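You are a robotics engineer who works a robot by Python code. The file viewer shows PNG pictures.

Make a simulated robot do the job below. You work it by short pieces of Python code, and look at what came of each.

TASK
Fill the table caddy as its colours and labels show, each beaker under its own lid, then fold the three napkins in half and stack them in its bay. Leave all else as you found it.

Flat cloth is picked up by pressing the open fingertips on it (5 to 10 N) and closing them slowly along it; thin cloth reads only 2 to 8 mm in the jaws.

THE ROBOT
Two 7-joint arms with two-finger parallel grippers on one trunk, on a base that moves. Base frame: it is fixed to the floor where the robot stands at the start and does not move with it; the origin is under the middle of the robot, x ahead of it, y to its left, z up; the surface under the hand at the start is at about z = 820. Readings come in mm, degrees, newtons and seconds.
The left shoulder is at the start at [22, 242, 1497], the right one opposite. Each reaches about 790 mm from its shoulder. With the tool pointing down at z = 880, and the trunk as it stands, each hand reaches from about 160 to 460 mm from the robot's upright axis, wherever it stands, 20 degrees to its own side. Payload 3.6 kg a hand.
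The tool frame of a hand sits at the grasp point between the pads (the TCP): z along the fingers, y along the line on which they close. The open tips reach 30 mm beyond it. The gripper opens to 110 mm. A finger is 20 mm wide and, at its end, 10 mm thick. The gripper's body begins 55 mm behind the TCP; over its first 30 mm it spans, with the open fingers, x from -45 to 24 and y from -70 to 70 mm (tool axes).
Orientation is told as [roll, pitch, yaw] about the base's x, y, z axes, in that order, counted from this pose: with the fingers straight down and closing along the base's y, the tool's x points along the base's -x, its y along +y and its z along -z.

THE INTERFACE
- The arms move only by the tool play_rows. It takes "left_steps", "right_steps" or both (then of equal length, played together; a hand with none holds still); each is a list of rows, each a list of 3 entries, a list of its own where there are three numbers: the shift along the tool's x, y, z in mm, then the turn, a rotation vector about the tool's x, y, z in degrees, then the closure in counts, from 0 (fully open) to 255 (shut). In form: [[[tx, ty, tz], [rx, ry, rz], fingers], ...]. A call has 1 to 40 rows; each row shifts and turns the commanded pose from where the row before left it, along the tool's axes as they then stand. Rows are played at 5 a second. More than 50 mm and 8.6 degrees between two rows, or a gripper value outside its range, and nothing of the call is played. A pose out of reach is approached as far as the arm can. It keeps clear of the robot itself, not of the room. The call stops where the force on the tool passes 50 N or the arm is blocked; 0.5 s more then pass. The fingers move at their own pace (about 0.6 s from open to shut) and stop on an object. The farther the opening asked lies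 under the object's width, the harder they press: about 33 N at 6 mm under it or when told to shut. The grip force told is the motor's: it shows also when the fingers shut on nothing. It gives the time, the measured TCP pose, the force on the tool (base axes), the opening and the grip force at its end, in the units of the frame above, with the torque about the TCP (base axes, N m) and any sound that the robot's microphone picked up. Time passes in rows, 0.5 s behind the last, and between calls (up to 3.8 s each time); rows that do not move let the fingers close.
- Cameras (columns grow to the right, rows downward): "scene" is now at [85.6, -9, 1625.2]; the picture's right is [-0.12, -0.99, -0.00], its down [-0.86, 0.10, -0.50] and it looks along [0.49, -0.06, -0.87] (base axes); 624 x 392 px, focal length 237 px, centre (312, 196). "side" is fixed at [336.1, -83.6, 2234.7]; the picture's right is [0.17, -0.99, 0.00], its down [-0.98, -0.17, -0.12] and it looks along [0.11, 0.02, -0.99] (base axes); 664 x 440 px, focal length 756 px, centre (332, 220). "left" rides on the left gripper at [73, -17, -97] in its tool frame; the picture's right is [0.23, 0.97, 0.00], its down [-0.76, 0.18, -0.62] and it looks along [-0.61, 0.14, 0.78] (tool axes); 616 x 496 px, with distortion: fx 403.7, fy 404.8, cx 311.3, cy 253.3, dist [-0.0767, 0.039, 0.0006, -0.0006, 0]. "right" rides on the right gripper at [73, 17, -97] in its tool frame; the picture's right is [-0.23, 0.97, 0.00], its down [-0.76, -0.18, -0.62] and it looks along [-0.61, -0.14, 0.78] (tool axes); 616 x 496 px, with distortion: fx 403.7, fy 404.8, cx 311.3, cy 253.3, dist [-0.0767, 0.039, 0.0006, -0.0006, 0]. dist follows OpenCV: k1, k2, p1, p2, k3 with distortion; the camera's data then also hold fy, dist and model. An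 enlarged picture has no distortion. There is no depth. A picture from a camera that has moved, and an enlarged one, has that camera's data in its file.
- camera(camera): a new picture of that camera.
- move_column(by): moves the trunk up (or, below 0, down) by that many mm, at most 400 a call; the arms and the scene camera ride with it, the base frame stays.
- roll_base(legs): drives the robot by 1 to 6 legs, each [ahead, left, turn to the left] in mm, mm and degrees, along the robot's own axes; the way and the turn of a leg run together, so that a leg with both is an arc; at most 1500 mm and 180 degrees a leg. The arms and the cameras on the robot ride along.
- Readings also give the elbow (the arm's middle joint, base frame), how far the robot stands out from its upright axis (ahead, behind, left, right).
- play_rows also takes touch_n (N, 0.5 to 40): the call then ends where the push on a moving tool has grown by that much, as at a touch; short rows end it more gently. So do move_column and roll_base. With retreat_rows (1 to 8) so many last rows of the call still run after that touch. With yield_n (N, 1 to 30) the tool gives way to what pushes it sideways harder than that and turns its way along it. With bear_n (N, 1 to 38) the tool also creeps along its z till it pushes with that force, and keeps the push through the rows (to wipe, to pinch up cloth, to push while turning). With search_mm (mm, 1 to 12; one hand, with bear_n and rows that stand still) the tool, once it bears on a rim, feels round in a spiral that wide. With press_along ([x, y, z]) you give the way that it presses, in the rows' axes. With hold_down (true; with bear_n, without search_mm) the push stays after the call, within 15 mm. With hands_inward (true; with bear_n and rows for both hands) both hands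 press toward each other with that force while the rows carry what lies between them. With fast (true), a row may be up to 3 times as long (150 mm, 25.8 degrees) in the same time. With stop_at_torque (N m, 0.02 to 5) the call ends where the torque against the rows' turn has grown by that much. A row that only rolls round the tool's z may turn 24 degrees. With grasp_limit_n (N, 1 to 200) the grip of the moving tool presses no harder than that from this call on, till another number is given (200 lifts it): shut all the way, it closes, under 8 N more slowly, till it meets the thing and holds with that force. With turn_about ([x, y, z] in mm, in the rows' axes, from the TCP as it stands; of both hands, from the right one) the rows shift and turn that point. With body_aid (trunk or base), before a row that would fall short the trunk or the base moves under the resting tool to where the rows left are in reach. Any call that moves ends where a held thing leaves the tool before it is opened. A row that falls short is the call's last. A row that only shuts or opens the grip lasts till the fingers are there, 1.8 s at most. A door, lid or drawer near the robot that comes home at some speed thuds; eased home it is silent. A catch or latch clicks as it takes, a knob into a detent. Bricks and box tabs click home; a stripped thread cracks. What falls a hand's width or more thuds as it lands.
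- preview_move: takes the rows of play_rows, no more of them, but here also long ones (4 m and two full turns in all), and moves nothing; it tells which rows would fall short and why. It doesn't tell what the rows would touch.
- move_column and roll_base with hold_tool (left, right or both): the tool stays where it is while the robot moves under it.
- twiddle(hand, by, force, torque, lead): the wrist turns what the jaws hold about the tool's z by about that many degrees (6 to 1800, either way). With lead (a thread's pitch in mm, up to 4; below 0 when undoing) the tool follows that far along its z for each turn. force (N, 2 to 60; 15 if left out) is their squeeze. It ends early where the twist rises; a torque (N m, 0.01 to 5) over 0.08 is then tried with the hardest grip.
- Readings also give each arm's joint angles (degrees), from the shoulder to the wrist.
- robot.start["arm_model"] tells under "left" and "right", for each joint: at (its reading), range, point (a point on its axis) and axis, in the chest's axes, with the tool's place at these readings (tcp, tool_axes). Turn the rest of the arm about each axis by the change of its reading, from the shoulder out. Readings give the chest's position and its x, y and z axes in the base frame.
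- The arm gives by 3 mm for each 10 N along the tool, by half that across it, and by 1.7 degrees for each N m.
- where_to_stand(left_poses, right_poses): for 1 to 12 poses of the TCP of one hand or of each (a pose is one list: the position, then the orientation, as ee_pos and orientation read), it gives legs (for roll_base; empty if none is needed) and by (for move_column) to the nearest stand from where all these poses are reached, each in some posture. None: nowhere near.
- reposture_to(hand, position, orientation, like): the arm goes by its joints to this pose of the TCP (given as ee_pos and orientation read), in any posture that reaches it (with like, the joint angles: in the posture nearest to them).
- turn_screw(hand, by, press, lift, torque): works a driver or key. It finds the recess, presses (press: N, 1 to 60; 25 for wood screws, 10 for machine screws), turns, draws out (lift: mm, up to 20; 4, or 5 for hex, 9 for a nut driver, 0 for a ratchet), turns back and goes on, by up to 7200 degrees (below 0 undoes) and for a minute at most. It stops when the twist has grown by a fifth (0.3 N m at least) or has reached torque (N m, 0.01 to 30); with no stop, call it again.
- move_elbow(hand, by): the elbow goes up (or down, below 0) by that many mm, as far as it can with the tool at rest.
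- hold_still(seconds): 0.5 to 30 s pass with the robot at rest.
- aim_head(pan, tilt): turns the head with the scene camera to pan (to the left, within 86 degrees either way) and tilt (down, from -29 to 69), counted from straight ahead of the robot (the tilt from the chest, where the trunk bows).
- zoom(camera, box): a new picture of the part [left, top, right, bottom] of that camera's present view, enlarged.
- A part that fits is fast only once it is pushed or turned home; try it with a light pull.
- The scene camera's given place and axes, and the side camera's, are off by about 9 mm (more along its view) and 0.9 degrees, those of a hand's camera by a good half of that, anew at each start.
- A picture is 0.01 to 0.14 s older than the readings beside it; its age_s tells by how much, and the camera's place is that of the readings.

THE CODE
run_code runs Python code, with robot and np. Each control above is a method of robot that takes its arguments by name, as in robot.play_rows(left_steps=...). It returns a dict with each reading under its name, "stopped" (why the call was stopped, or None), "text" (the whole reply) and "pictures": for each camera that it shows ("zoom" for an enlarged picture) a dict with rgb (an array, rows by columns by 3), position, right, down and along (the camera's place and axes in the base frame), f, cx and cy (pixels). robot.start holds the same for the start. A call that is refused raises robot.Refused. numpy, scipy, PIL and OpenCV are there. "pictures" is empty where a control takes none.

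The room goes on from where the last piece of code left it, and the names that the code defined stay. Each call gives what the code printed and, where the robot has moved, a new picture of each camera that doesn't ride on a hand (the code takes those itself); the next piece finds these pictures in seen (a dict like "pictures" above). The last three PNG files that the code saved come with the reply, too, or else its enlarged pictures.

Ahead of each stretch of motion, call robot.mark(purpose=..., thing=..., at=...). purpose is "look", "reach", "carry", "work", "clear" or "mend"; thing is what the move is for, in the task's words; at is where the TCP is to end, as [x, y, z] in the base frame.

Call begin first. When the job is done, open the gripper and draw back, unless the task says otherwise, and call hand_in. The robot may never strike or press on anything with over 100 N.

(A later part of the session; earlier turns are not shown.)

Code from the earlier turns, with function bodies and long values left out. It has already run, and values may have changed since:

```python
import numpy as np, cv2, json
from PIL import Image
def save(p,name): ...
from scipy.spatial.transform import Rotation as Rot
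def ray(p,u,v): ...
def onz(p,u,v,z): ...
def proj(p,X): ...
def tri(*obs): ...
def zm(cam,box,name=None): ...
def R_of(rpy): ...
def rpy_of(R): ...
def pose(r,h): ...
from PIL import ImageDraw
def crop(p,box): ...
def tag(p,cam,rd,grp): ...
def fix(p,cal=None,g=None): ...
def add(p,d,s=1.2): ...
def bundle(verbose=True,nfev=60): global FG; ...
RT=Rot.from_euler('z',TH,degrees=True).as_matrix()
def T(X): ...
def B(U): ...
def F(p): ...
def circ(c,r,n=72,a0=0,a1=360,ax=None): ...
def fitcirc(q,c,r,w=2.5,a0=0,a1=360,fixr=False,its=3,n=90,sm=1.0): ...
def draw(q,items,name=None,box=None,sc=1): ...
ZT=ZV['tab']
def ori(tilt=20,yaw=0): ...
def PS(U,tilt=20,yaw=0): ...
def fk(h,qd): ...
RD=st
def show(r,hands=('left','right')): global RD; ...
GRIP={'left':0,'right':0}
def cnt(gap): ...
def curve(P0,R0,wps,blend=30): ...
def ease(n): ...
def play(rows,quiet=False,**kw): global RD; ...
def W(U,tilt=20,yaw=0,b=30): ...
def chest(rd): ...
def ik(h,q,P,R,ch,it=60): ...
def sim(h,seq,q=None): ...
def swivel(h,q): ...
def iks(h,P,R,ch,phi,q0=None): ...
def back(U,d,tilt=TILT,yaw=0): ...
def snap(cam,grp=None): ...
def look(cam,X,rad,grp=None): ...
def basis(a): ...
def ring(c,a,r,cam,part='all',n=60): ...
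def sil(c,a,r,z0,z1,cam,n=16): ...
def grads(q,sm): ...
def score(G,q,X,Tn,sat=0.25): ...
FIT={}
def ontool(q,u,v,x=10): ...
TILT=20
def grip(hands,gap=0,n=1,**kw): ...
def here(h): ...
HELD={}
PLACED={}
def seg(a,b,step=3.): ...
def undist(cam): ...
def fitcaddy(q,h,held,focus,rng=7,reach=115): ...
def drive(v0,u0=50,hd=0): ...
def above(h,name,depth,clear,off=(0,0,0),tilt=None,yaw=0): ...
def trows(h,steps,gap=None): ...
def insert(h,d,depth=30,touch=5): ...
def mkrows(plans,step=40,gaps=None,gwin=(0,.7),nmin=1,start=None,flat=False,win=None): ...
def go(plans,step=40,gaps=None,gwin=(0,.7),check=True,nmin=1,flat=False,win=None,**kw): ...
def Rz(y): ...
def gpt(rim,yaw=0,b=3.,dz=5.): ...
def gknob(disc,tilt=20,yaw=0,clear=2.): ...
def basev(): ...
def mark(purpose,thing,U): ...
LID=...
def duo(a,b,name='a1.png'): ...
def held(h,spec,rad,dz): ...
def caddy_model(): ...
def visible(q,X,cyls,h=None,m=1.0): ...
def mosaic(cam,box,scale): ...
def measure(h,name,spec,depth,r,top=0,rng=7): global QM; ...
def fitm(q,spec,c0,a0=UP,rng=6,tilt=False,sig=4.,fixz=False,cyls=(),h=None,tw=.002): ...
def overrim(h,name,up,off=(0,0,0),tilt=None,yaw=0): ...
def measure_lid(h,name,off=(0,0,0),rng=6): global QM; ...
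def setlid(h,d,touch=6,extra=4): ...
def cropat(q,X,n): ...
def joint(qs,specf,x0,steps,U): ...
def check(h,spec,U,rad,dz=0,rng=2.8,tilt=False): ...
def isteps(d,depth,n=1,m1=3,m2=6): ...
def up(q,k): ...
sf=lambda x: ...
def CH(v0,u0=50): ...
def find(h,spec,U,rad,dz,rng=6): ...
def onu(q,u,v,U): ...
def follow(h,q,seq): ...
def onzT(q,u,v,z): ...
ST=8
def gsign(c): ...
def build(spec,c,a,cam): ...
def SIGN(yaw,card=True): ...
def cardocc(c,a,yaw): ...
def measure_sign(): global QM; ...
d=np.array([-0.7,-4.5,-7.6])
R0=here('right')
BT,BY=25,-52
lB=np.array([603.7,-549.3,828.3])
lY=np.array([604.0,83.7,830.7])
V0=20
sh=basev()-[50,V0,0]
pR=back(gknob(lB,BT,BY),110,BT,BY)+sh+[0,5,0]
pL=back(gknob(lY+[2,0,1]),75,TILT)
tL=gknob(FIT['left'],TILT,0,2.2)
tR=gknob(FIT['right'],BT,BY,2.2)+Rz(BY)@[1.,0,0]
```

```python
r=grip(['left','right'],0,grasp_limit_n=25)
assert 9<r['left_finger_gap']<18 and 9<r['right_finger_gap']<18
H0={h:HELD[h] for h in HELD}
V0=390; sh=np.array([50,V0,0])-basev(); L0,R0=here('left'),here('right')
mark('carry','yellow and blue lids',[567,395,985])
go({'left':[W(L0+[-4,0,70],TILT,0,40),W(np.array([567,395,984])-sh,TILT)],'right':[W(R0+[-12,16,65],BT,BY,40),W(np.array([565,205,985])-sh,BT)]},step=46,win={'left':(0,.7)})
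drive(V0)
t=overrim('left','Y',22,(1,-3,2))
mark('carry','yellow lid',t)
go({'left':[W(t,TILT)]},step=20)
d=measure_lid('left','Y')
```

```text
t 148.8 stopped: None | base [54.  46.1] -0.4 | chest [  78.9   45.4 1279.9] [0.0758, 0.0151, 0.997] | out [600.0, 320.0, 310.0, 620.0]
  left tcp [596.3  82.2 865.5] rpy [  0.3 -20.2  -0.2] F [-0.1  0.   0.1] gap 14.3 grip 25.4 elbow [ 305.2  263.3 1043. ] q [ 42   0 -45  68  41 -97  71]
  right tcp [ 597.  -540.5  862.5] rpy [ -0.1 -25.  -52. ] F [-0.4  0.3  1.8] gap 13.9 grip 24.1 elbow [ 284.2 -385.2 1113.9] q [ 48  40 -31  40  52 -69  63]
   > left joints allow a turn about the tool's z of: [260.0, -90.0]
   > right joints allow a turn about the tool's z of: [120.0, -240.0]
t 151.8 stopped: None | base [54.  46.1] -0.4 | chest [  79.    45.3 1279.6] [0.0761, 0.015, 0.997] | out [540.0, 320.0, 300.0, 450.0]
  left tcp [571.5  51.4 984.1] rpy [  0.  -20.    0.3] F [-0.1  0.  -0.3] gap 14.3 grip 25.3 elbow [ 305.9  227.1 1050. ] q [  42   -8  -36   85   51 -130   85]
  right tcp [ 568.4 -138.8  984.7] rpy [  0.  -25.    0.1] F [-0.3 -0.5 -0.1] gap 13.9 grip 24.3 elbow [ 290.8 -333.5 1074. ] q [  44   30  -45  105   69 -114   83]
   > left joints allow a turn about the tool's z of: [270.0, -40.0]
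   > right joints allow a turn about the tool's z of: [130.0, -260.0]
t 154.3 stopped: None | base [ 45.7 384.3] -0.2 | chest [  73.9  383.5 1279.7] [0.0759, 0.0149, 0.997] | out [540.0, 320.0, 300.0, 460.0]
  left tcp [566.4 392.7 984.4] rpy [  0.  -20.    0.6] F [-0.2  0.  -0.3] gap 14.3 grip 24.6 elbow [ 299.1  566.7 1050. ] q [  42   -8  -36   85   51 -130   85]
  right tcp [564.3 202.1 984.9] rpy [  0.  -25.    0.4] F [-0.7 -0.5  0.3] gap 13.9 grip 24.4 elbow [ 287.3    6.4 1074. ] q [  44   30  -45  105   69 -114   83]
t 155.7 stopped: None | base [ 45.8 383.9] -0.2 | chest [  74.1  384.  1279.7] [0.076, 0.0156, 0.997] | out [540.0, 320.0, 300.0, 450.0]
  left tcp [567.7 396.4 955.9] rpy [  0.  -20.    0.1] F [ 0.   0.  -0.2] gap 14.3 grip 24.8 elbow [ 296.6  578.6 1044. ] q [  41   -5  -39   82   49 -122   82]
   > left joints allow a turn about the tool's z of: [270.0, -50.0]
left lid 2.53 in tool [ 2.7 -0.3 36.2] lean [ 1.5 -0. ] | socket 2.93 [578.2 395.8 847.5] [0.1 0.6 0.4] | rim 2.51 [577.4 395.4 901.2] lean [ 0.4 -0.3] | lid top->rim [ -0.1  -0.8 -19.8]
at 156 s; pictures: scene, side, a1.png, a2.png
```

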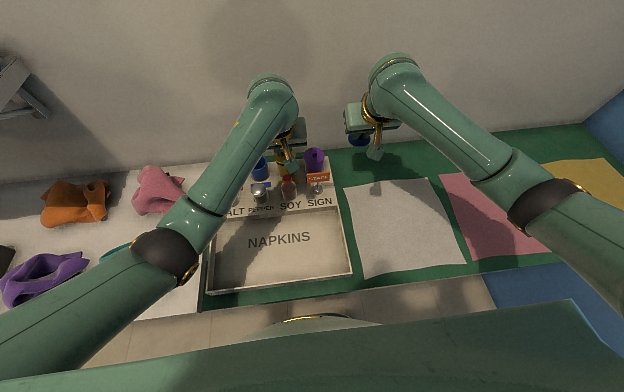

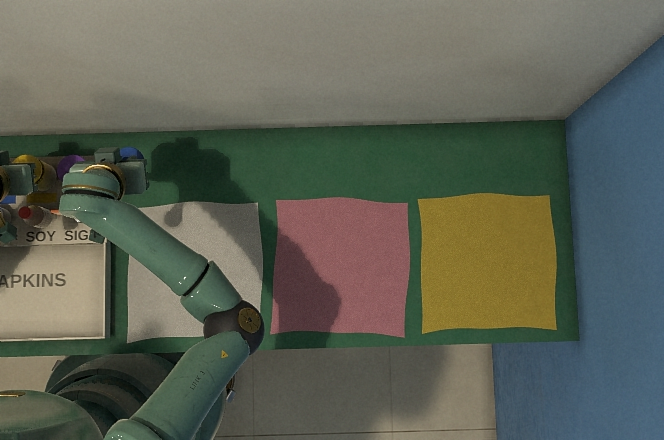

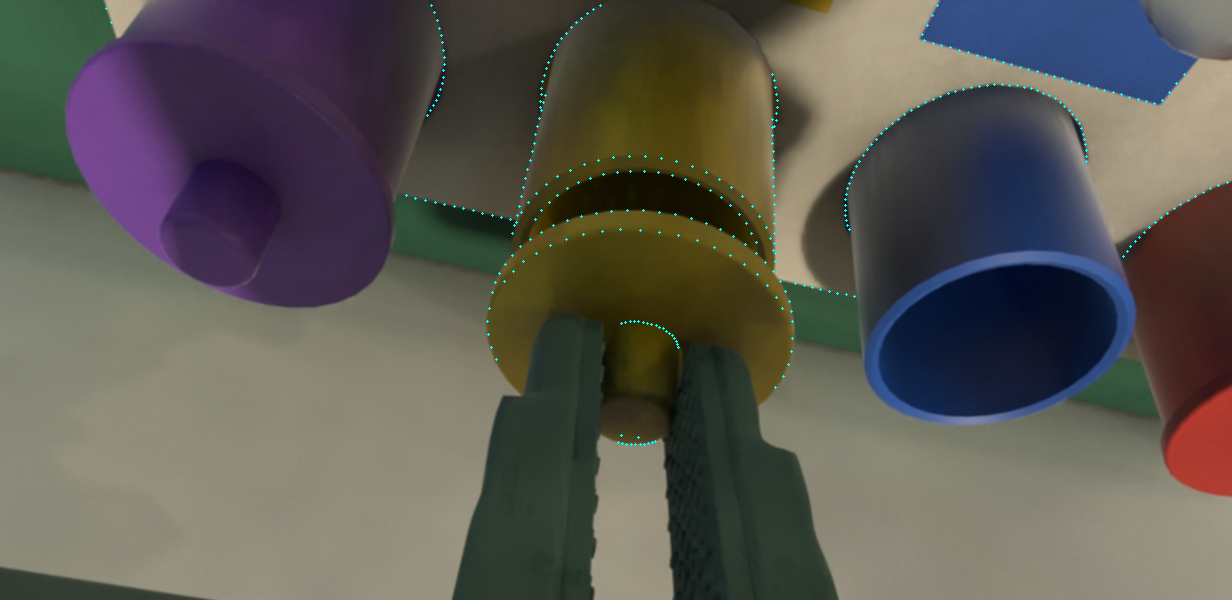

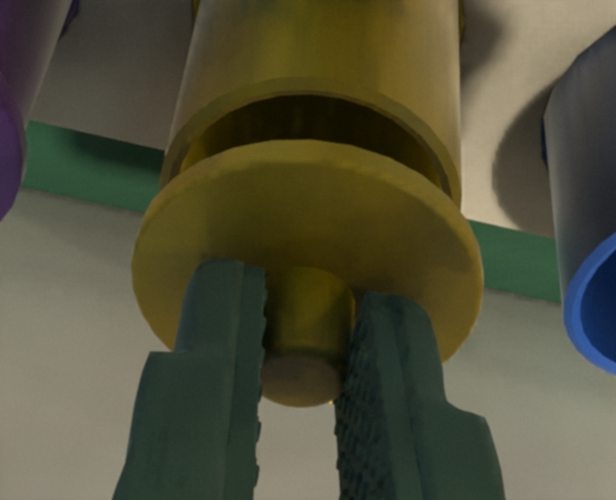

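```python
mark('work','yellow lid',here('left')+[.6,-.8,-17])
setlid('left',np.array([.6,-.8,-21.]),touch=13,extra=9)
P,R=pose(RD,'left'); save(fix(look('left',P+R@HELD['left'][0],40)),'a1.png')
```

```text
t 158.3 stopped: stopped in row 9 (left hand): the force on the tool changed by as much as was asked; the commanded pose now lies on the row's line, as far along as the tool got | base [ 45.8 383.9] -0.2 | chest [  73.8  383.9 1279.7] [0.0757, 0.0156, 0.997] | out [540.0, 320.0, 300.0, 450.0]
  left tcp [568.3 394.4 937.6] rpy [  0.  -20.5   0.1] F [ 0.2 -0.6  2.3] gap 14.3 grip 25.3 elbow [ 294.3  582.1 1041. ] q [  40   -4  -41   80   46 -117   80]
   > left joints allow a turn about the tool's z of: [270.0, -50.0]
   > stopped in row 9 (left hand): the force on the tool changed by as much as was asked; the commanded pose now lies on the row's line, as far along as the tool got
lid top over rim 2.7 side shift [ 0.  -1.2] torque [-27.8 -35.1  20. ]
at 158 s; pictures: scene, side, a1.png
```

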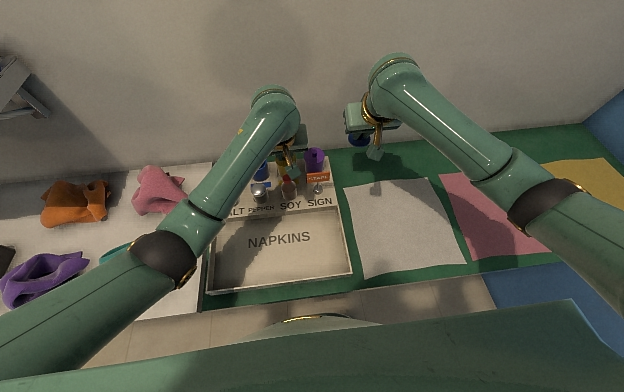

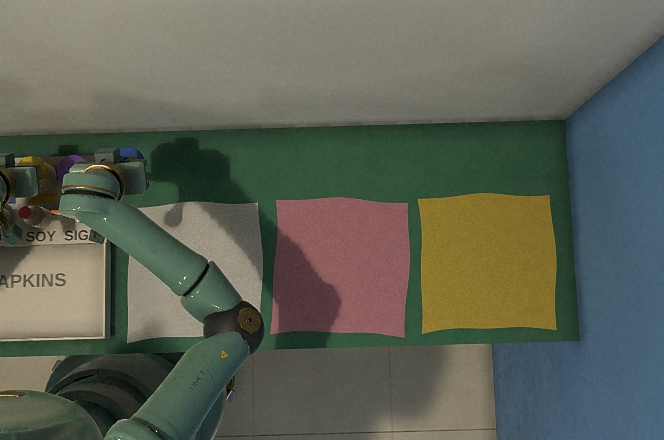

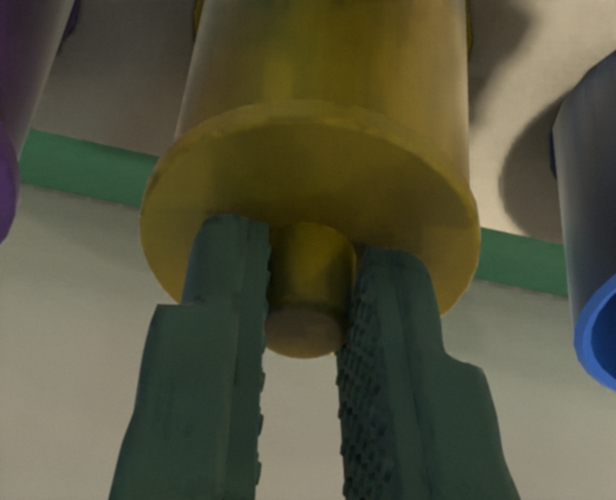

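```python
L0=here('left'); mark('clear','yellow lid',[500,640,975])
grip(['left'],30,quiet=True); print('gap',RD['left_finger_gap']); PLACED['Y']=(25.3,901)
t=overrim('right','B',21,(-2,-5.5,0),BT)
mark('carry','blue lid',t)
go({'left':[W(back(L0,48,TILT),TILT,0,18),W([500,640,978],TILT)],'right':[W([t[0],t[1]-25,982],BT,0,22),W(t,BT)]},step=42,win={'left':(0,.85),'right':(.2,1)})
d=measure_lid('right','B')
```

```text
gap 30.3
t 161.4 stopped: None | base [ 45.8 384. ] -0.2 | chest [  73.9  384.3 1280. ] [0.0755, 0.0159, 0.997] | out [540.0, 320.0, 400.0, 300.0]
  left tcp [500.4 640.4 978.1] rpy [ -0.1 -20.1  -0.1] F [-0.  -0.1  0.1] gap 30.3 grip 0.0 elbow [ 203.8  716.5 1000.1] q [  20   18  -10  117   72 -140   72]
  right tcp [563.7 469.2 953.4] rpy [  0.2 -25.1  -0.2] F [-0.6 -0.2  0.4] gap 13.9 grip 24.3 elbow [ 330.8  224.1 1093.1] q [  54  -11  -61   68   51 -108   94]
   > left joints allow a turn about the tool's z of: [250.0, -90.0]
   > right joints allow a turn about the tool's z of: [80.0, -280.0]
right lid 2.55 in tool [ 4.6  0.3 37.1] lean [0.6 0.1] | socket 2.64 [576.5 468.6 844.5] [-0.3  0.  -0.2] | rim 2.54 [574.3 469.3 898.8] lean [0.2 0. ] | lid top->rim [ -0.9  -0.2 -19. ]
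at 161 s; pictures: scene, side, a1.png, a2.png
```

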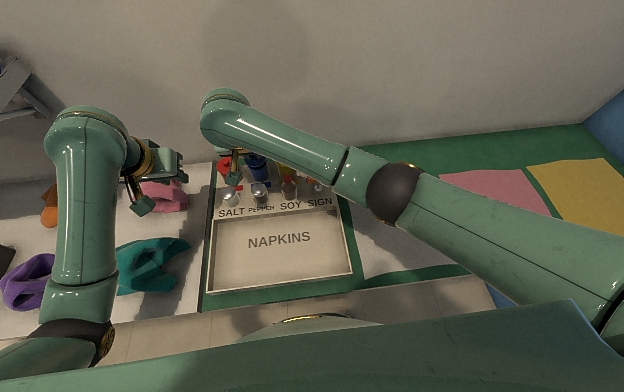

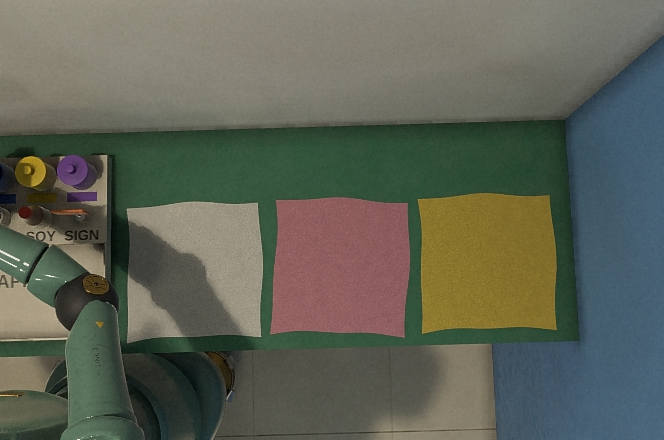

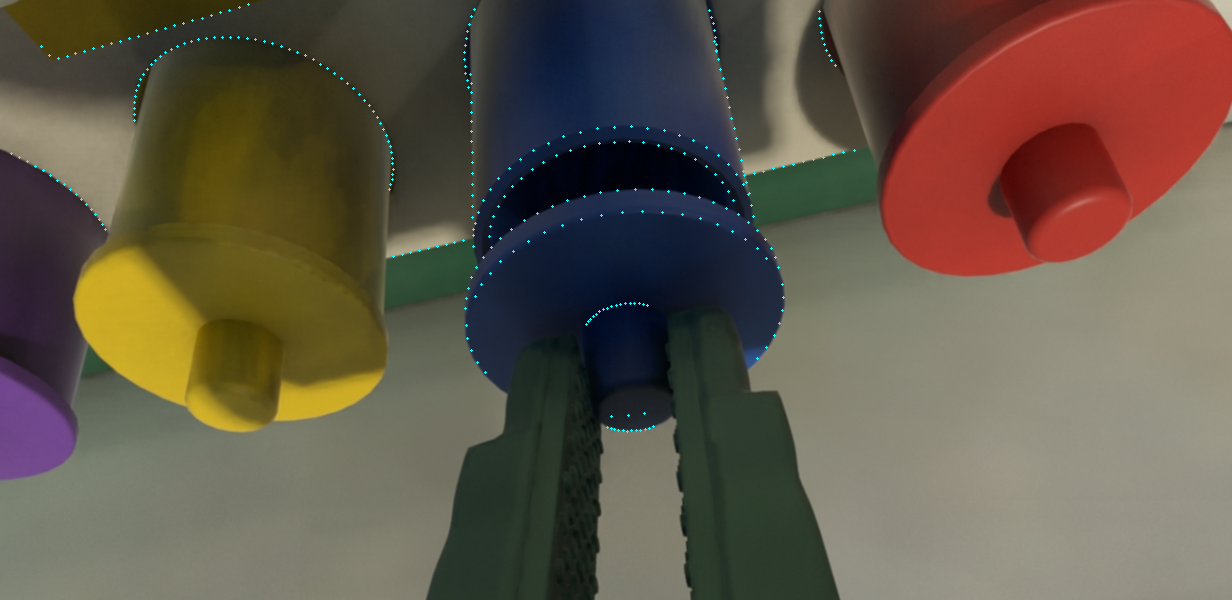

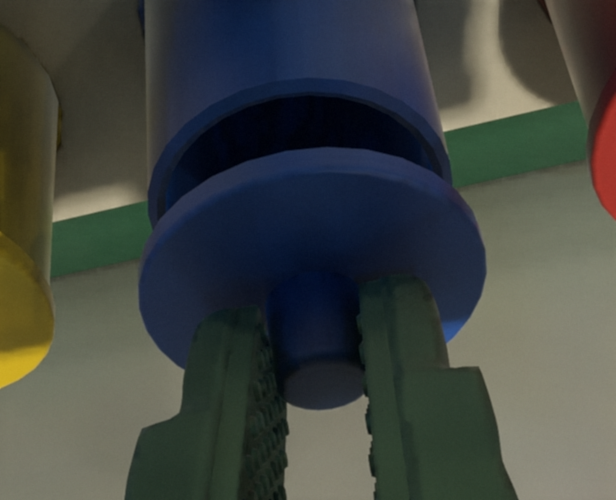

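```python
mark('work','blue lid',here('right')+[.2,-.2,-17])
setlid('right',np.array([.2,-.2,-20.3]),touch=13,extra=9)
P,R=pose(RD,'right'); save(fix(look('right',P+R@HELD['right'][0],40)),'a1.png')
MS2_=tag(mosaic('side',[110,180,580,360],3),'side',RD,None); save(MS2_,'a2.png')
```

```text
t 163.9 stopped: stopped in row 9 (right hand): the force on the tool changed by as much as was asked; the commanded pose now lies on the row's line, as far along as the tool got | base [ 45.8 384. ] -0.2 | chest [  73.5  384.1 1280. ] [0.0752, 0.0157, 0.997] | out [540.0, 320.0, 400.0, 300.0]
  right tcp [563.5 469.5 936.8] rpy [  0.5 -25.5  -0.3] F [-0.4 -0.1  2.5] gap 13.9 grip 25.0 elbow [ 330.3  222.2 1090.9] q [  54  -10  -64   66   49 -103   94]
   > right joints allow a turn about the tool's z of: [80.0, -280.0]
   > stopped in row 9 (right hand): the force on the tool changed by as much as was asked; the commanded pose now lies on the row's line, as far along as the tool got
lid top over rim 3.7 side shift [-0.3  0.5] torque [ 83.6 -89.   20. ]
at 164 s; pictures: scene, side, a1.png, a2.png
```

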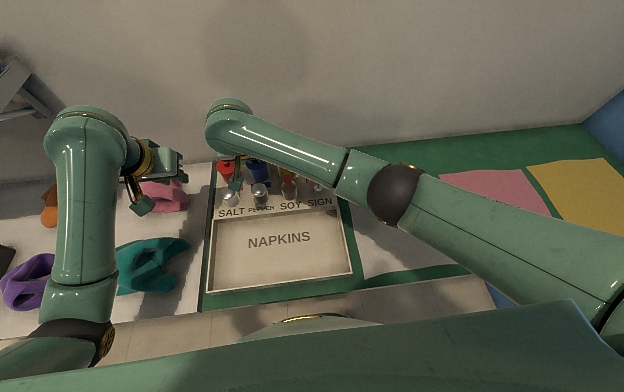

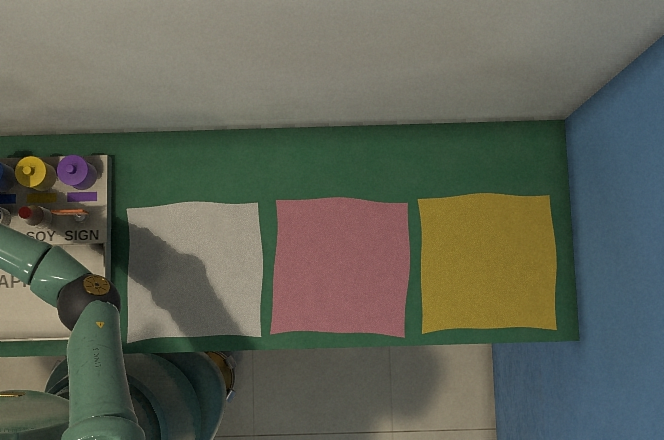

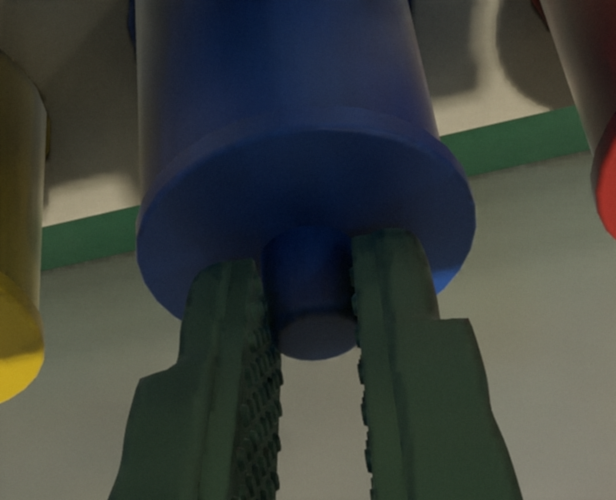

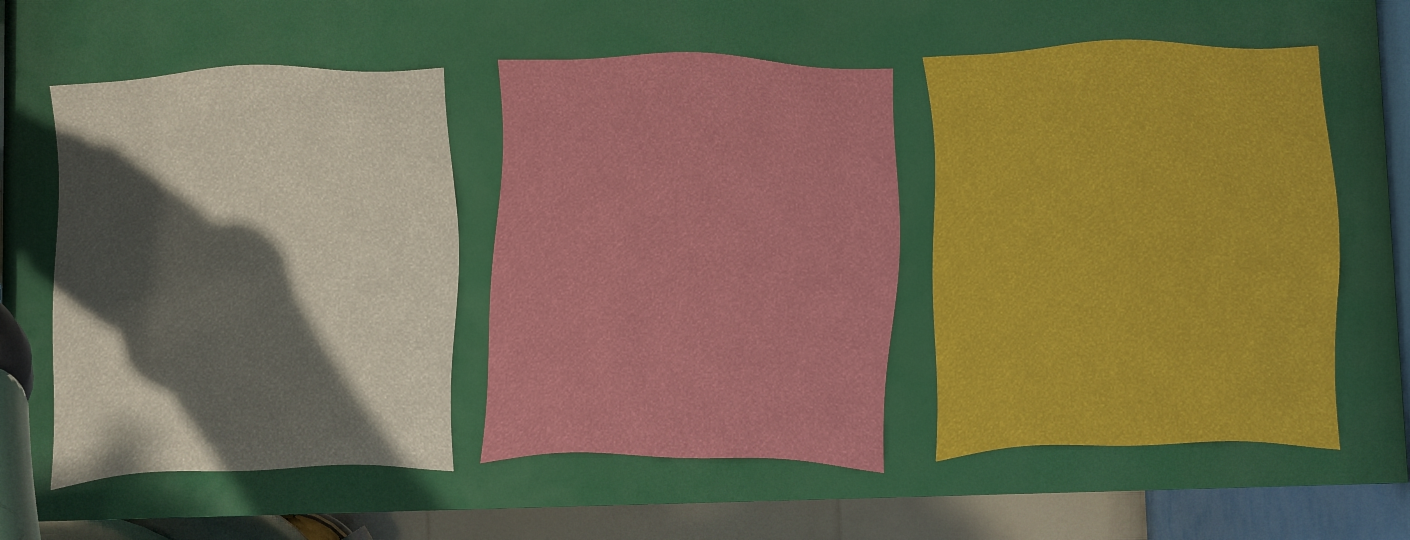

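```python
def ori2(lean,yaw,side=0):
    """jaws close across the table's depth; the hand leans toward the robot by lean"""
    return RT@Rot.from_euler('y',-lean,degrees=True).as_matrix()@Rot.from_euler('x',side,degrees=True).as_matrix()@Rz(yaw)@np.diag([-1.,1,-1])
def tcp_of(tip,R): return B(tip)-30*R[:,2]
def CH(v0,z=1280,u0=48,hd=0):
    k=(1497-z)/220; return (B(np.array([u0,v0,z])+Rz(hd)@[30*k,0,0]),RT@Rz(hd)@Rot.from_euler('y',.25+4.2*k,degrees=True).as_matrix())
q=F(MS2_); NAP={}
for n,uvs in dict(white=[(50,86),(443,68),(453,471),(51,490)],pink=[(498,60),(893,69),(884,473),(481,463)],yellow=[(923,57),(1318,46),(1340,450),(936,461)]).items():
    NAP[n]=np.array([T(onz(q,*uv,ZT+1)) for uv in uvs]); print(n,NAP[n][:,:2].round(1).tolist())
for z in(1280,1380,1430):
  print('chest',z)
  for h,s in(('left',1),('right',-1)):
    if h=='left': continue
    for tip,lean in(([391,103*s,817],0),([391,103*s,980],0),([440,103*s,940],10),([325,103*s,828],28)):
        o=[]
        for phi in(20,45):
            R=ori2(lean,-90*s); qq,e,el=iks(h,tcp_of(tip,R),R,CH(0,z),phi,[30,20,-40,90,60,-110,10]); o.append(f'{np.round(qq).astype(int)} e{e:.0f} {el.round()}')
        print('  ',tip,lean,*o)
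print('swivel',[swivel(h,RD[h+'_joint angles']) for h in('left','right')])
```

```text
white [[515.7, 246.2], [519.9, -3.9], [266.5, -6.0], [261.9, 244.5]]
pink [[524.0, -39.0], [510.9, -289.5], [257.8, -273.7], [271.0, -23.5]]
yellow [[518.0, -308.8], [517.7, -559.4], [264.0, -557.1], [264.3, -306.3]]
chest 1280
   [391, -103, 817] 0 [  14   11  -37  107   67 -137    3] e0 [ 171. -282.  977.] [  29   24  -58  107   76 -123   13] e0 [ 233. -345. 1016.]
   [391, -103, 980] 0 [  48   25  -56  124  132 -164   62] e1 [ 310. -353. 1077.] [  48   25  -56  124  132 -164   62] e0 [ 310. -353. 1078.]
   [440, -103, 940] 10 [  31   16  -43  119  100 -164   37] e1 [ 253. -308. 1015.] [  39   23  -52  119   96 -148   33] e0 [ 280. -340. 1044.]
   [325, -103, 828] 28 [  -1   26  -57  128   19 -108    4] e0 [  83. -355.  987.] [  22   34  -81  128   32 -114   30] e0 [ 184. -390. 1017.]
chest 1380
   [391, -103, 817] 0 [  12    9  -39   85   47 -106  -19] e0 [ 159. -271. 1077.] [ 25  19 -61  85  59 -98  -7] e0 [ 213. -321. 1105.]
   [391, -103, 980] 0 [  19   11  -37  113   95 -164   28] e0 [ 193. -282. 1088.] [  33   24  -55  113   93 -138   26] e0 [ 247. -345. 1133.]
   [440, -103, 940] 10 [  16    9  -36  105   56 -128   -6] e0 [ 182. -276. 1084.] [  31   23  -56  105   67 -118    7] e0 [ 238. -340. 1125.]
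   [325, -103, 828] 28 [ -3  23 -57 106   7 -83  -1] e0 [  72. -343. 1083.] [ 17  30 -82 106  17 -89  22] e0 [ 160. -373. 1106.]
chest 1430
   [391, -103, 817] 0 [ 14   6 -40  71  40 -92 -27] e0 [ 164. -257. 1129.] [ 25  15 -62  71  54 -85 -15] e0 [ 210. -298. 1152.]
   [391, -103, 980] 0 [  15   10  -37  105   71 -140    4] e0 [ 171. -279. 1133.] [  29   23  -57  105   79 -124   12] e0 [ 229. -342. 1175.]
   [440, -103, 940] 10 [  15    9  -37   96   46 -113  -16] e0 [ 170. -274. 1132.] [  28   21  -58   96   58 -105   -1] e0 [ 225. -332. 1169.]
   [325, -103, 828] 28 [ -2  21 -58  93   1 -72  -2] e0 [  73. -328. 1128.] [ 16  26 -83  93  11 -78  20] e0 [ 153. -355. 1148.]
swivel [np.float64(20.69520614743635), np.float64(44.2562251771015)]
at 164 s; pictures: none, as the robot has not moved
```

```python
def topview(q,z,u0=230,u1=670,v0=-600,v1=620,k=1.5):
    """picture laid flat on the table, wall at the top, k px per mm"""
    U,V=np.meshgrid(np.arange(u1,u0,-1/k),np.arange(v1,v0,-1/k),indexing='ij')
    uv=proj(q,B(np.stack([U.ravel(),V.ravel(),np.full(U.size,z)],1))).reshape(*U.shape,2)-.5
    return cv2.remap(q['rgb'],uv[...,0].astype(np.float32),uv[...,1].astype(np.float32),cv2.INTER_LINEAR),U,V
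im,U_,V_=topview(F(MS2_),ZT+1); a=im.astype(float); green=(a[...,1]>1.25*a[...,0])&(a[...,1]>1.05*a[...,2])
def pinchpts(n,inset=22):
    FL,FR,NR,NL=NAP[n]; out={}
    for h,t in(('left',inset/250),('right',1-inset/250)):
        f=FL+t*(FR-FL); nn=NL+t*(NR-NL); s=np.linspace(-.07,1.07,600)[:,None]; L=nn+s*(f-nn)
        m=~green[np.round((670-L[:,0])*1.5).astype(int),np.round((620-L[:,1])*1.5).astype(int)]
        i=300;j=300
        while i>0 and m[i-1]: i-=1
        while j<599 and m[j+1]: j+=1
        mid=(L[i]+L[j])/2; e=(FL-FR)/np.linalg.norm(FL-FR)*(1 if h=='left' else -1); k=0
        while not green[int(round((670-(mid+k*e)[0])*1.5)),int(round((620-(mid+k*e)[1])*1.5))] and k<50: k+=.5
        out[h]=mid+(k-inset)*e; print(n,h,out[h],'length %.1f'%np.linalg.norm(L[j]-L[i]),'edge at',k)
    d=out['right']-out['left']; out['yaw']=np.degrees(np.arctan2(d[0],-d[1])); return out
PP={n:pinchpts(n) for n in NAP}; print({n:round(PP[n]['yaw'],1) for n in PP})
OFF={'left':np.array([2.3,-1.5,1.]),'right':np.array([0,-2.,-2.5])}
YW={'left':-90,'right':90}
def TW(tip,lean,yaw,b=30,side=0): R=ori2(lean,yaw,side); return (tcp_of(tip,R),R,b)
def tip(h): P,R=pose(RD,h); return T(P+30*R[:,2])
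mark('clear','blue lid',here('right')+[0,0,130])
grip(['right'],30,quiet=True); print('gap',RD['right_finger_gap']); PLACED['B']=(25.3,901)
show(robot.move_column(by=130,hold_tool='left'))
pp=PP['white']; V0=120; sh=basev()-[50,V0,0]
pre={h:pp[h]+OFF[h]+[0,0,62] for h in YW}
mark('reach','white napkin',pre['left']+[0,0,30])
plans={h:[TW(pre[h]+sh+[15,0,75],3,YW[h]*.75,40),TW(pre[h]+sh,0,YW[h]+pp['yaw'])] for h in YW}
rows,poses=mkrows(plans,48,{'left':46,'right':46}); print(robot.preview_move(**rows)['text'])
for i in range(0,len(poses['left'][0]),2): print(T(poses['left'][0][i]),T(poses['right'][0][i]))
```

```text
white left [391.4 221.8 817.7] length 251.2 edge at 20.5
white right [394.2   9.6 817.7] length 250.8 edge at 29.5
pink left [398.7 -54.9 817.7] length 251.4 edge at 20.5
pink right [ 386.1 -267.1  817.7] length 251.4 edge at 29.5
yellow left [ 393.3 -330.7  817.7] length 251.1 edge at 21.0
yellow right [ 392.1 -543.7  817.7] length 251.1 edge at 29.5
{'white': np.float64(0.8), 'pink': np.float64(-3.4), 'yellow': np.float64(-0.3)}
gap 29.9
t 166.9 stopped: None | base [ 45.8 384. ] -0.2 | chest [  53.7  384.2 1410.2] [0.0208, 0.0045, 0.9998] | out [540.0, 320.0, 410.0, 300.0]
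  left tcp [500.6 640.9 977.3] rpy [  0.  -20.   -0.1] F [0.  0.  0.1] gap 30.3 grip 0.0 elbow [ 161.1  726.4 1125.9] q [ 13  20 -18  97  47 -99  50]
  right tcp [ 563.5  468.9 1065.9] rpy [  0.  -25.   -0.1] F [-0.4 -0.4  0.4] gap 29.9 grip 0.0 elbow [ 318.8  230.7 1237. ] q [ 54 -12 -64  59  50 -98  90]
every row is in reach
[500.6 640.9 977.3] [ 563.5  468.9 1065.9]
[487.1 619.2 978.5] [ 541.   441.2 1054.2]
[466.2 585.8 980.3] [ 506.5  398.7 1036.1]
[445.4 552.4 982. ] [ 472.   356.1 1018.1]
[424.6 519.  983.8] [ 437.5  313.5 1000. ]
[404.9 488.9 980.5] [406.  276.1 978.3]
[394.2 484.3 937.2] [394.5 271.6 932.8]
[389.5 484.3 910.7] [390.  271.6 907.2]
at 167 s; pictures: scene, side
```

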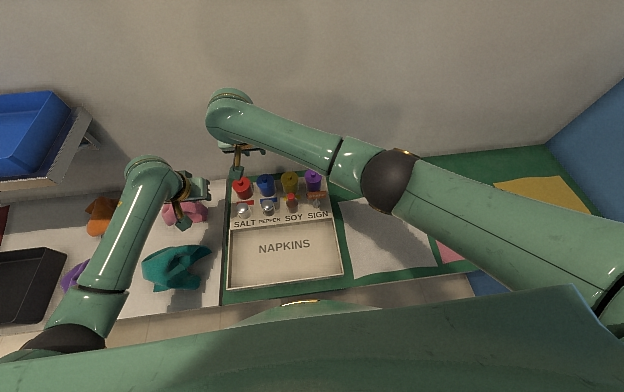

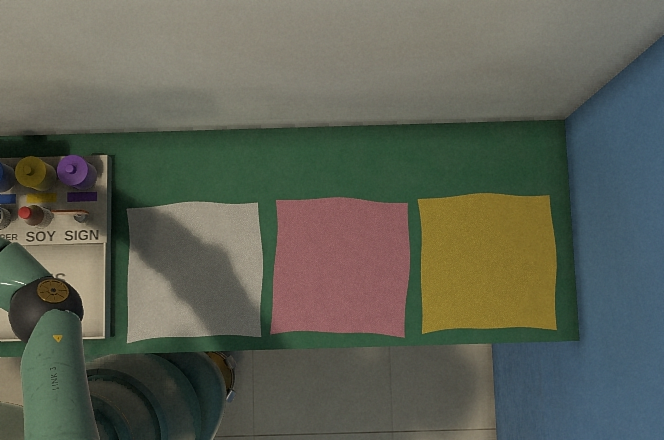

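```python
play(rows)
cad=look('scene',B([540,436,880]),125); save(cad,'a2.png')
drive(V0)
ims=[]
for h in YW:
    q=fix(snap(h)); FL,FR,NR,NL=NAP['white']; o=OFF[h]
    ims.append(np.array(draw(q,[B(seg(pp['left']+o,pp['right']+o,10)[0]),B(NAP['white']+o),circ(B(pp[h]+o),22,30)[0],B(seg(NL+o,FL+o,10)[0]),B(seg(NR+o,FR+o,10)[0])])))
duo(*ims); print(tip('left'),tip('right'),'swivel',[swivel(h,RD[h+'_joint angles']) for h in YW])
```

```text
t 170.2 stopped: None | base [ 45.8 383.9] -0.2 | chest [  53.6  383.9 1410.1] [0.0209, 0.0043, 0.9998] | out [400.0, 320.0, 380.0, 420.0]
  left tcp [389.6 483.5 912.1] rpy [  0.1   0.  -89.2] F [ 0.1 -0.2  0.5] gap 46.2 grip 0.0 elbow [ 189.5  691.9 1126.1] q [  20   16  -51   91   60 -110   -5]
  right tcp [390.4 271.1 907.6] rpy [ 0.  0. 91.] F [-0.3  0.1  0.2] gap 46.1 grip 0.1 elbow [ 245.6   31.5 1173. ] q [ 36  26 -75  91  70 -95   1]
   > left joints allow a turn about the tool's z of: [180.0, -110.0]
   > right joints allow a turn about the tool's z of: [200.0, -180.0]
t 172.5 stopped: None | base [ 49.4 115. ] 0.2 | chest [  58.8  119.6 1410.1] [0.0208, 0.005, 0.9998] | out [400.0, 320.0, 380.0, 420.0]
  left tcp [394.5 220.  911.5] rpy [  0.1   0.  -89. ] F [ 0.1 -0.2  0.4] gap 46.2 grip 0.1 elbow [ 193.1  426.6 1126. ] q [  20   16  -51   91   60 -110   -5]
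  right tcp [395.8   7.  907.5] rpy [ 0.  0. 91.] F [-0.3  0.3  0.5] gap 46.1 grip 0.1 elbow [ 251.8 -233.2 1173.1] q [ 36  26 -75  91  69 -95   0]
[394.6 220.  881.5] [395.8   7.  877.5] swivel [np.float64(34.59581572945116), np.float64(61.109003605521295)]
at 172 s; pictures: scene, side, a2.png, a1.png
```

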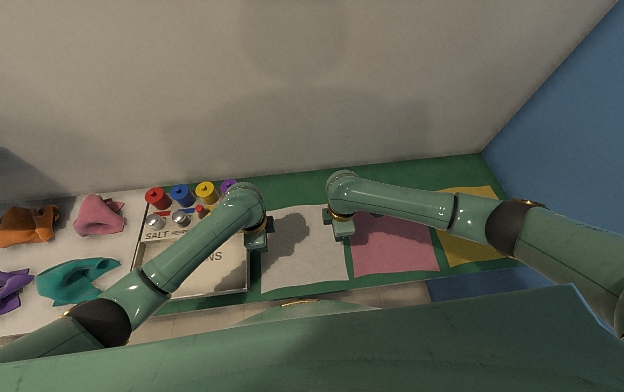

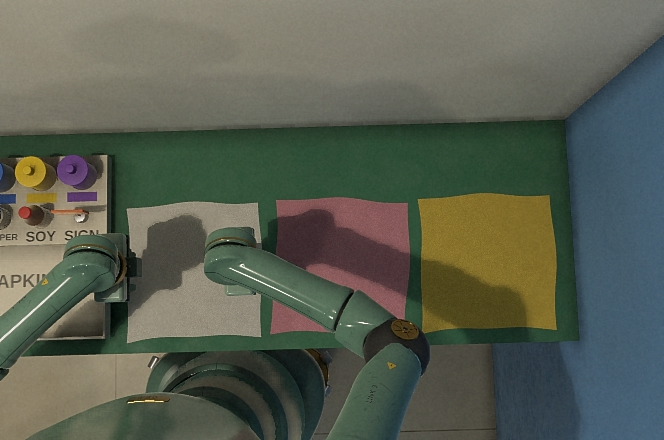

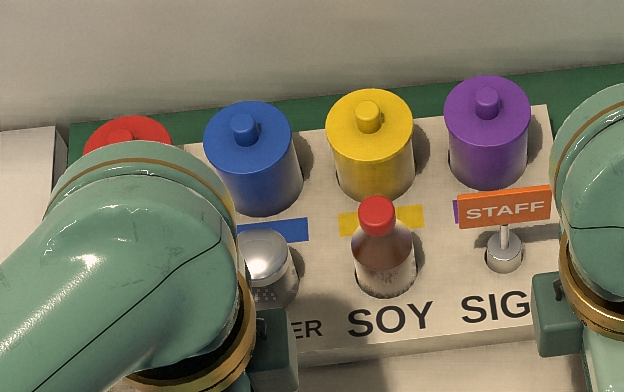

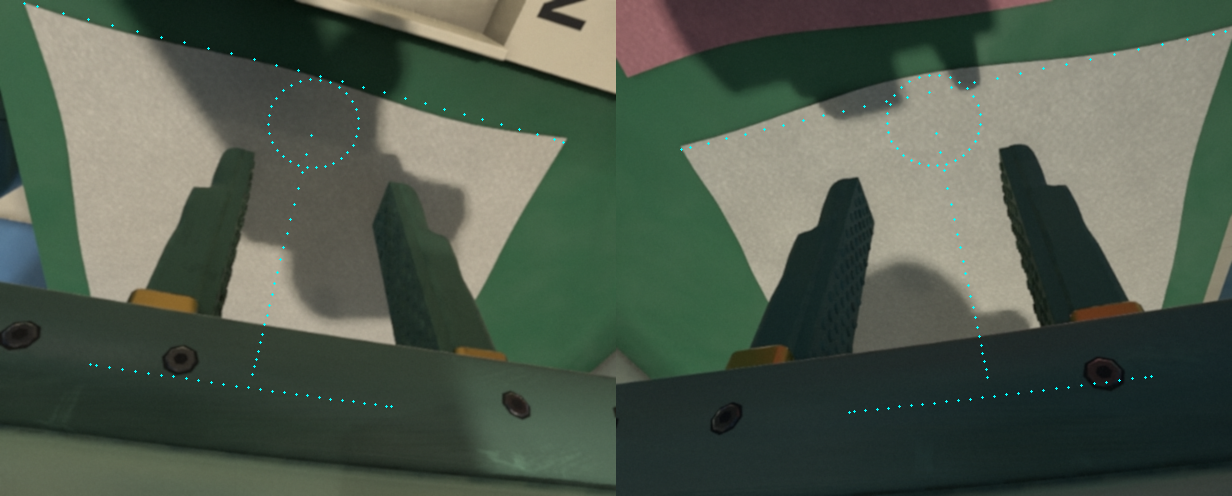

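```python
mark('reach','white napkin',pp['left']+OFF['left']+[0,0,33])
go({h:[TW(pp[h]+OFF[h]+[0,0,4],0,YW[h]+pp['yaw'])] for h in YW},step=22)
def pinch(hands=('left','right'),force=7,settle=6,stepmm=4.):
    rows={}
    for h in hands:
        g0=110*(1-GRIP[h]/255); n=int(round(g0/stepmm))
        rows[h+'_steps']=[[[0,0,0],[0,0,0],GRIP[h]]]*settle+[[[0,0,0],[0,0,0],cnt(g0*(1-(i+1)/n))] for i in range(n)]+[[[0,0,0],[0,0,0],255]]
    r=play(rows,bear_n=force,grasp_limit_n=200); print('tips',[tip(h) for h in hands]); return r
mark('work','white napkin',pp['left']+OFF['left']+[0,0,30])
r=pinch()
duo(snap('left')['rgb'],snap('right')['rgb'])
save(look('scene',B([391,120,830]),130),'a2.png')
```

```text
t 174.1 stopped: None | base [ 49.3 115.3] 0.2 | chest [  58.6  119.2 1410.1] [0.0208, 0.0044, 0.9998] | out [400.0, 320.0, 370.0, 400.0]
  left tcp [393.5 220.1 852.6] rpy [  0.1   0.  -88.9] F [ 0.2 -0.2  0.3] gap 46.2 grip 0.1 elbow [ 193.8  414.1 1123.9] q [ 20  14 -54  78  52 -95 -14]
  right tcp [394.6   7.  849.1] rpy [ 0.   0.  91.1] F [-0.4 -0.   0.3] gap 46.1 grip 0.0 elbow [ 243.4 -210.1 1157.9] q [ 33  21 -76  78  62 -83  -8]
   > left joints allow a turn about the tool's z of: [170.0, -120.0]
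   > right joints allow a turn about the tool's z of: [210.0, -170.0]
t 183.0 stopped: None | base [ 49.3 115.3] 0.3 | chest [  57.8  119.1 1410. ] [0.0201, 0.0043, 0.9998] | out [400.0, 320.0, 370.0, 400.0]
  left tcp [393.6 218.7 850.4] rpy [  0.2   0.2 -89.3] F [0.4 0.2 8.5] gap 2.0 grip 18.4 elbow [ 195.3  411.7 1123.8] q [ 20  14 -54  77  52 -94 -14]
  right tcp [394.4   8.  848.8] rpy [ 0.1  0.1 90.8] F [-0.9  0.2  6.1] gap 2.0 grip 17.2 elbow [ 242.7 -207.9 1157. ] q [ 33  21 -76  77  63 -84  -8]
   > left joints allow a turn about the tool's z of: [170.0, -120.0]
   > right joints allow a turn about the tool's z of: [210.0, -170.0]
tips [array([393.8, 218.8, 820.4]), array([394.3,   8. , 818.8])]
at 183 s; pictures: scene, side, a1.png, a2.png
```

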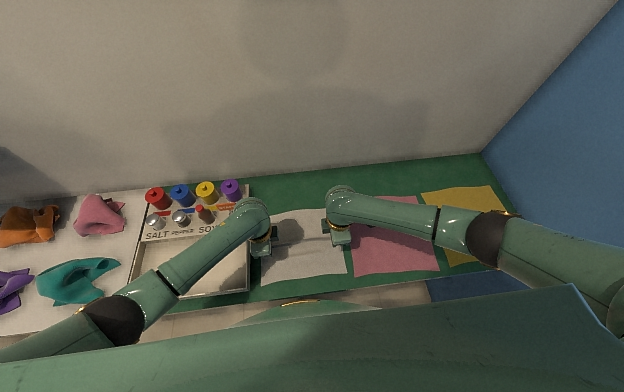

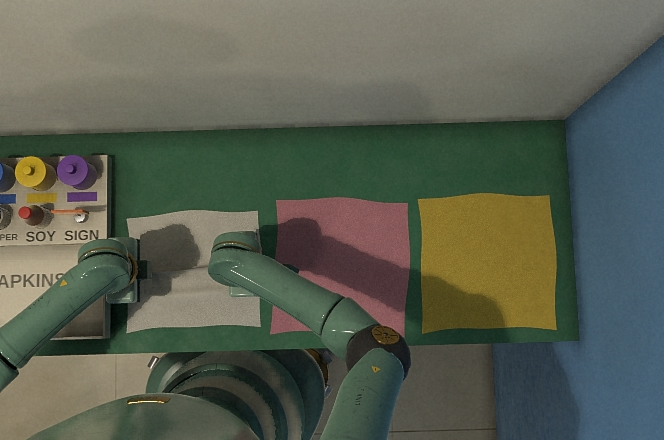

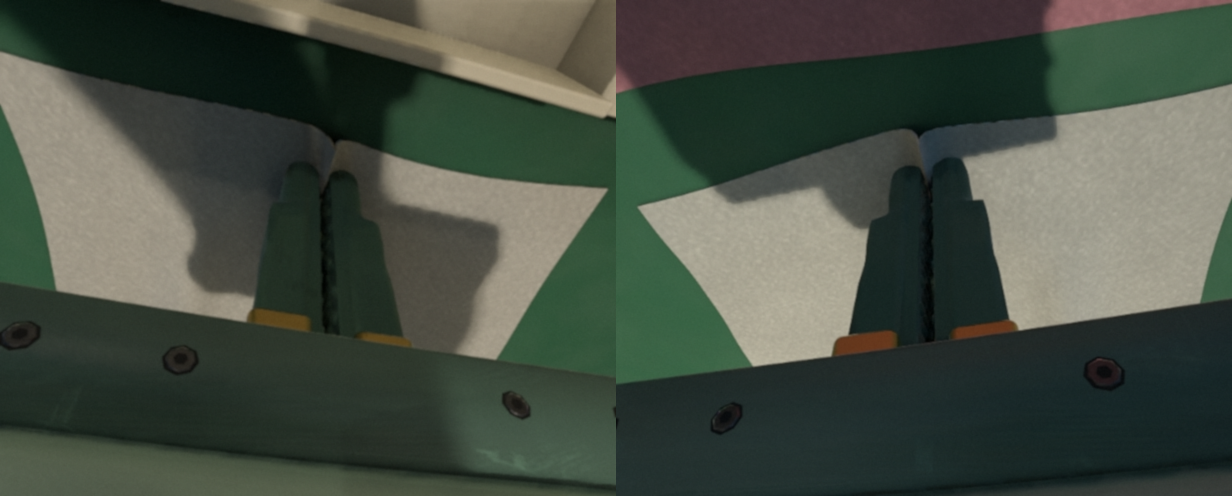

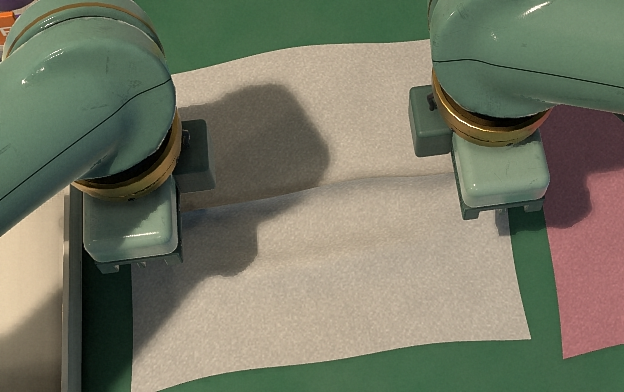

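```python
def sidetop(u0,u1,v0,v1,z,k=2.,name='a1.png',grid=True):
    p=fix(snap('side')); uv=proj(p,B([[u,v,z] for u in(u0,u1) for v in(v0,v1)])); l,t=np.maximum(uv.min(0)-3,0); r,b=np.minimum(uv.max(0)+3,[664,440])
    q=fix(tag(mosaic('side',[float(l),float(t),float(r),float(b)],3.5),'side',RD,None)); im=topview(q,z,u0,u1,v0,v1,k)[0]
    I=Image.fromarray(im); d=ImageDraw.Draw(I)
    if grid:
        for u in range(int(np.ceil(u0/50))*50,int(u1),50):
            for v in range(int(np.ceil(v0/50))*50,int(v1),50):
                x,y=(v1-v)*k,(u1-u)*k; d.line([x-3,y,x+3,y],fill='cyan'); d.line([x,y-3,x,y+3],fill='cyan')
            d.text((2,(u1-u)*k),str(u),fill='cyan')
        for v in range(int(np.ceil(v0/50))*50,int(v1),50): d.text(((v1-v)*k+2,2),str(v),fill='cyan')
    I.save(name); return q
sidetop(250,540,-40,290,ZT+1,2.5,'a1.png')
mark('work','white napkin',tip('left')+[0,0,190])
tl,tr=tip('left'),tip('right')
go({'left':[TW([tl[0],tl[1]+1,982],0,-90)],'right':[TW([tl[0]-2,tr[1]-1,980],0,90)]},step=20)
duo(snap('left')['rgb'],snap('right')['rgb'],'a2.png')
save(look('scene',B([391,120,920]),130),'a3.png')
```

```text
t 185.5 stopped: None | base [ 49.3 115.3] 0.2 | chest [  58.7  119.  1410. ] [0.0209, 0.0043, 0.9998] | out [400.0, 320.0, 390.0, 450.0]
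  left tcp [ 394.3  220.6 1010. ] rpy [ -0.1  -0.5 -89.8] F [ 0.2 -4.1 -0.1] gap 2.0 grip 17.9 elbow [ 212.3  438.9 1138. ] q [  24   18  -48  107   82 -137   15]
  right tcp [ 391.2    6.4 1007.8] rpy [-0.2 -0.4 90.1] F [-0.4  4.1  0.3] gap 2.0 grip 17.2 elbow [ 273.8 -259.4 1206.9] q [  43   31  -73  109   85 -112   17]
   > left joints allow a turn about the tool's z of: [190.0, -170.0]
   > right joints allow a turn about the tool's z of: [150.0, -190.0]
at 186 s; pictures: scene, side, a1.png, a2.png, a3.png
```

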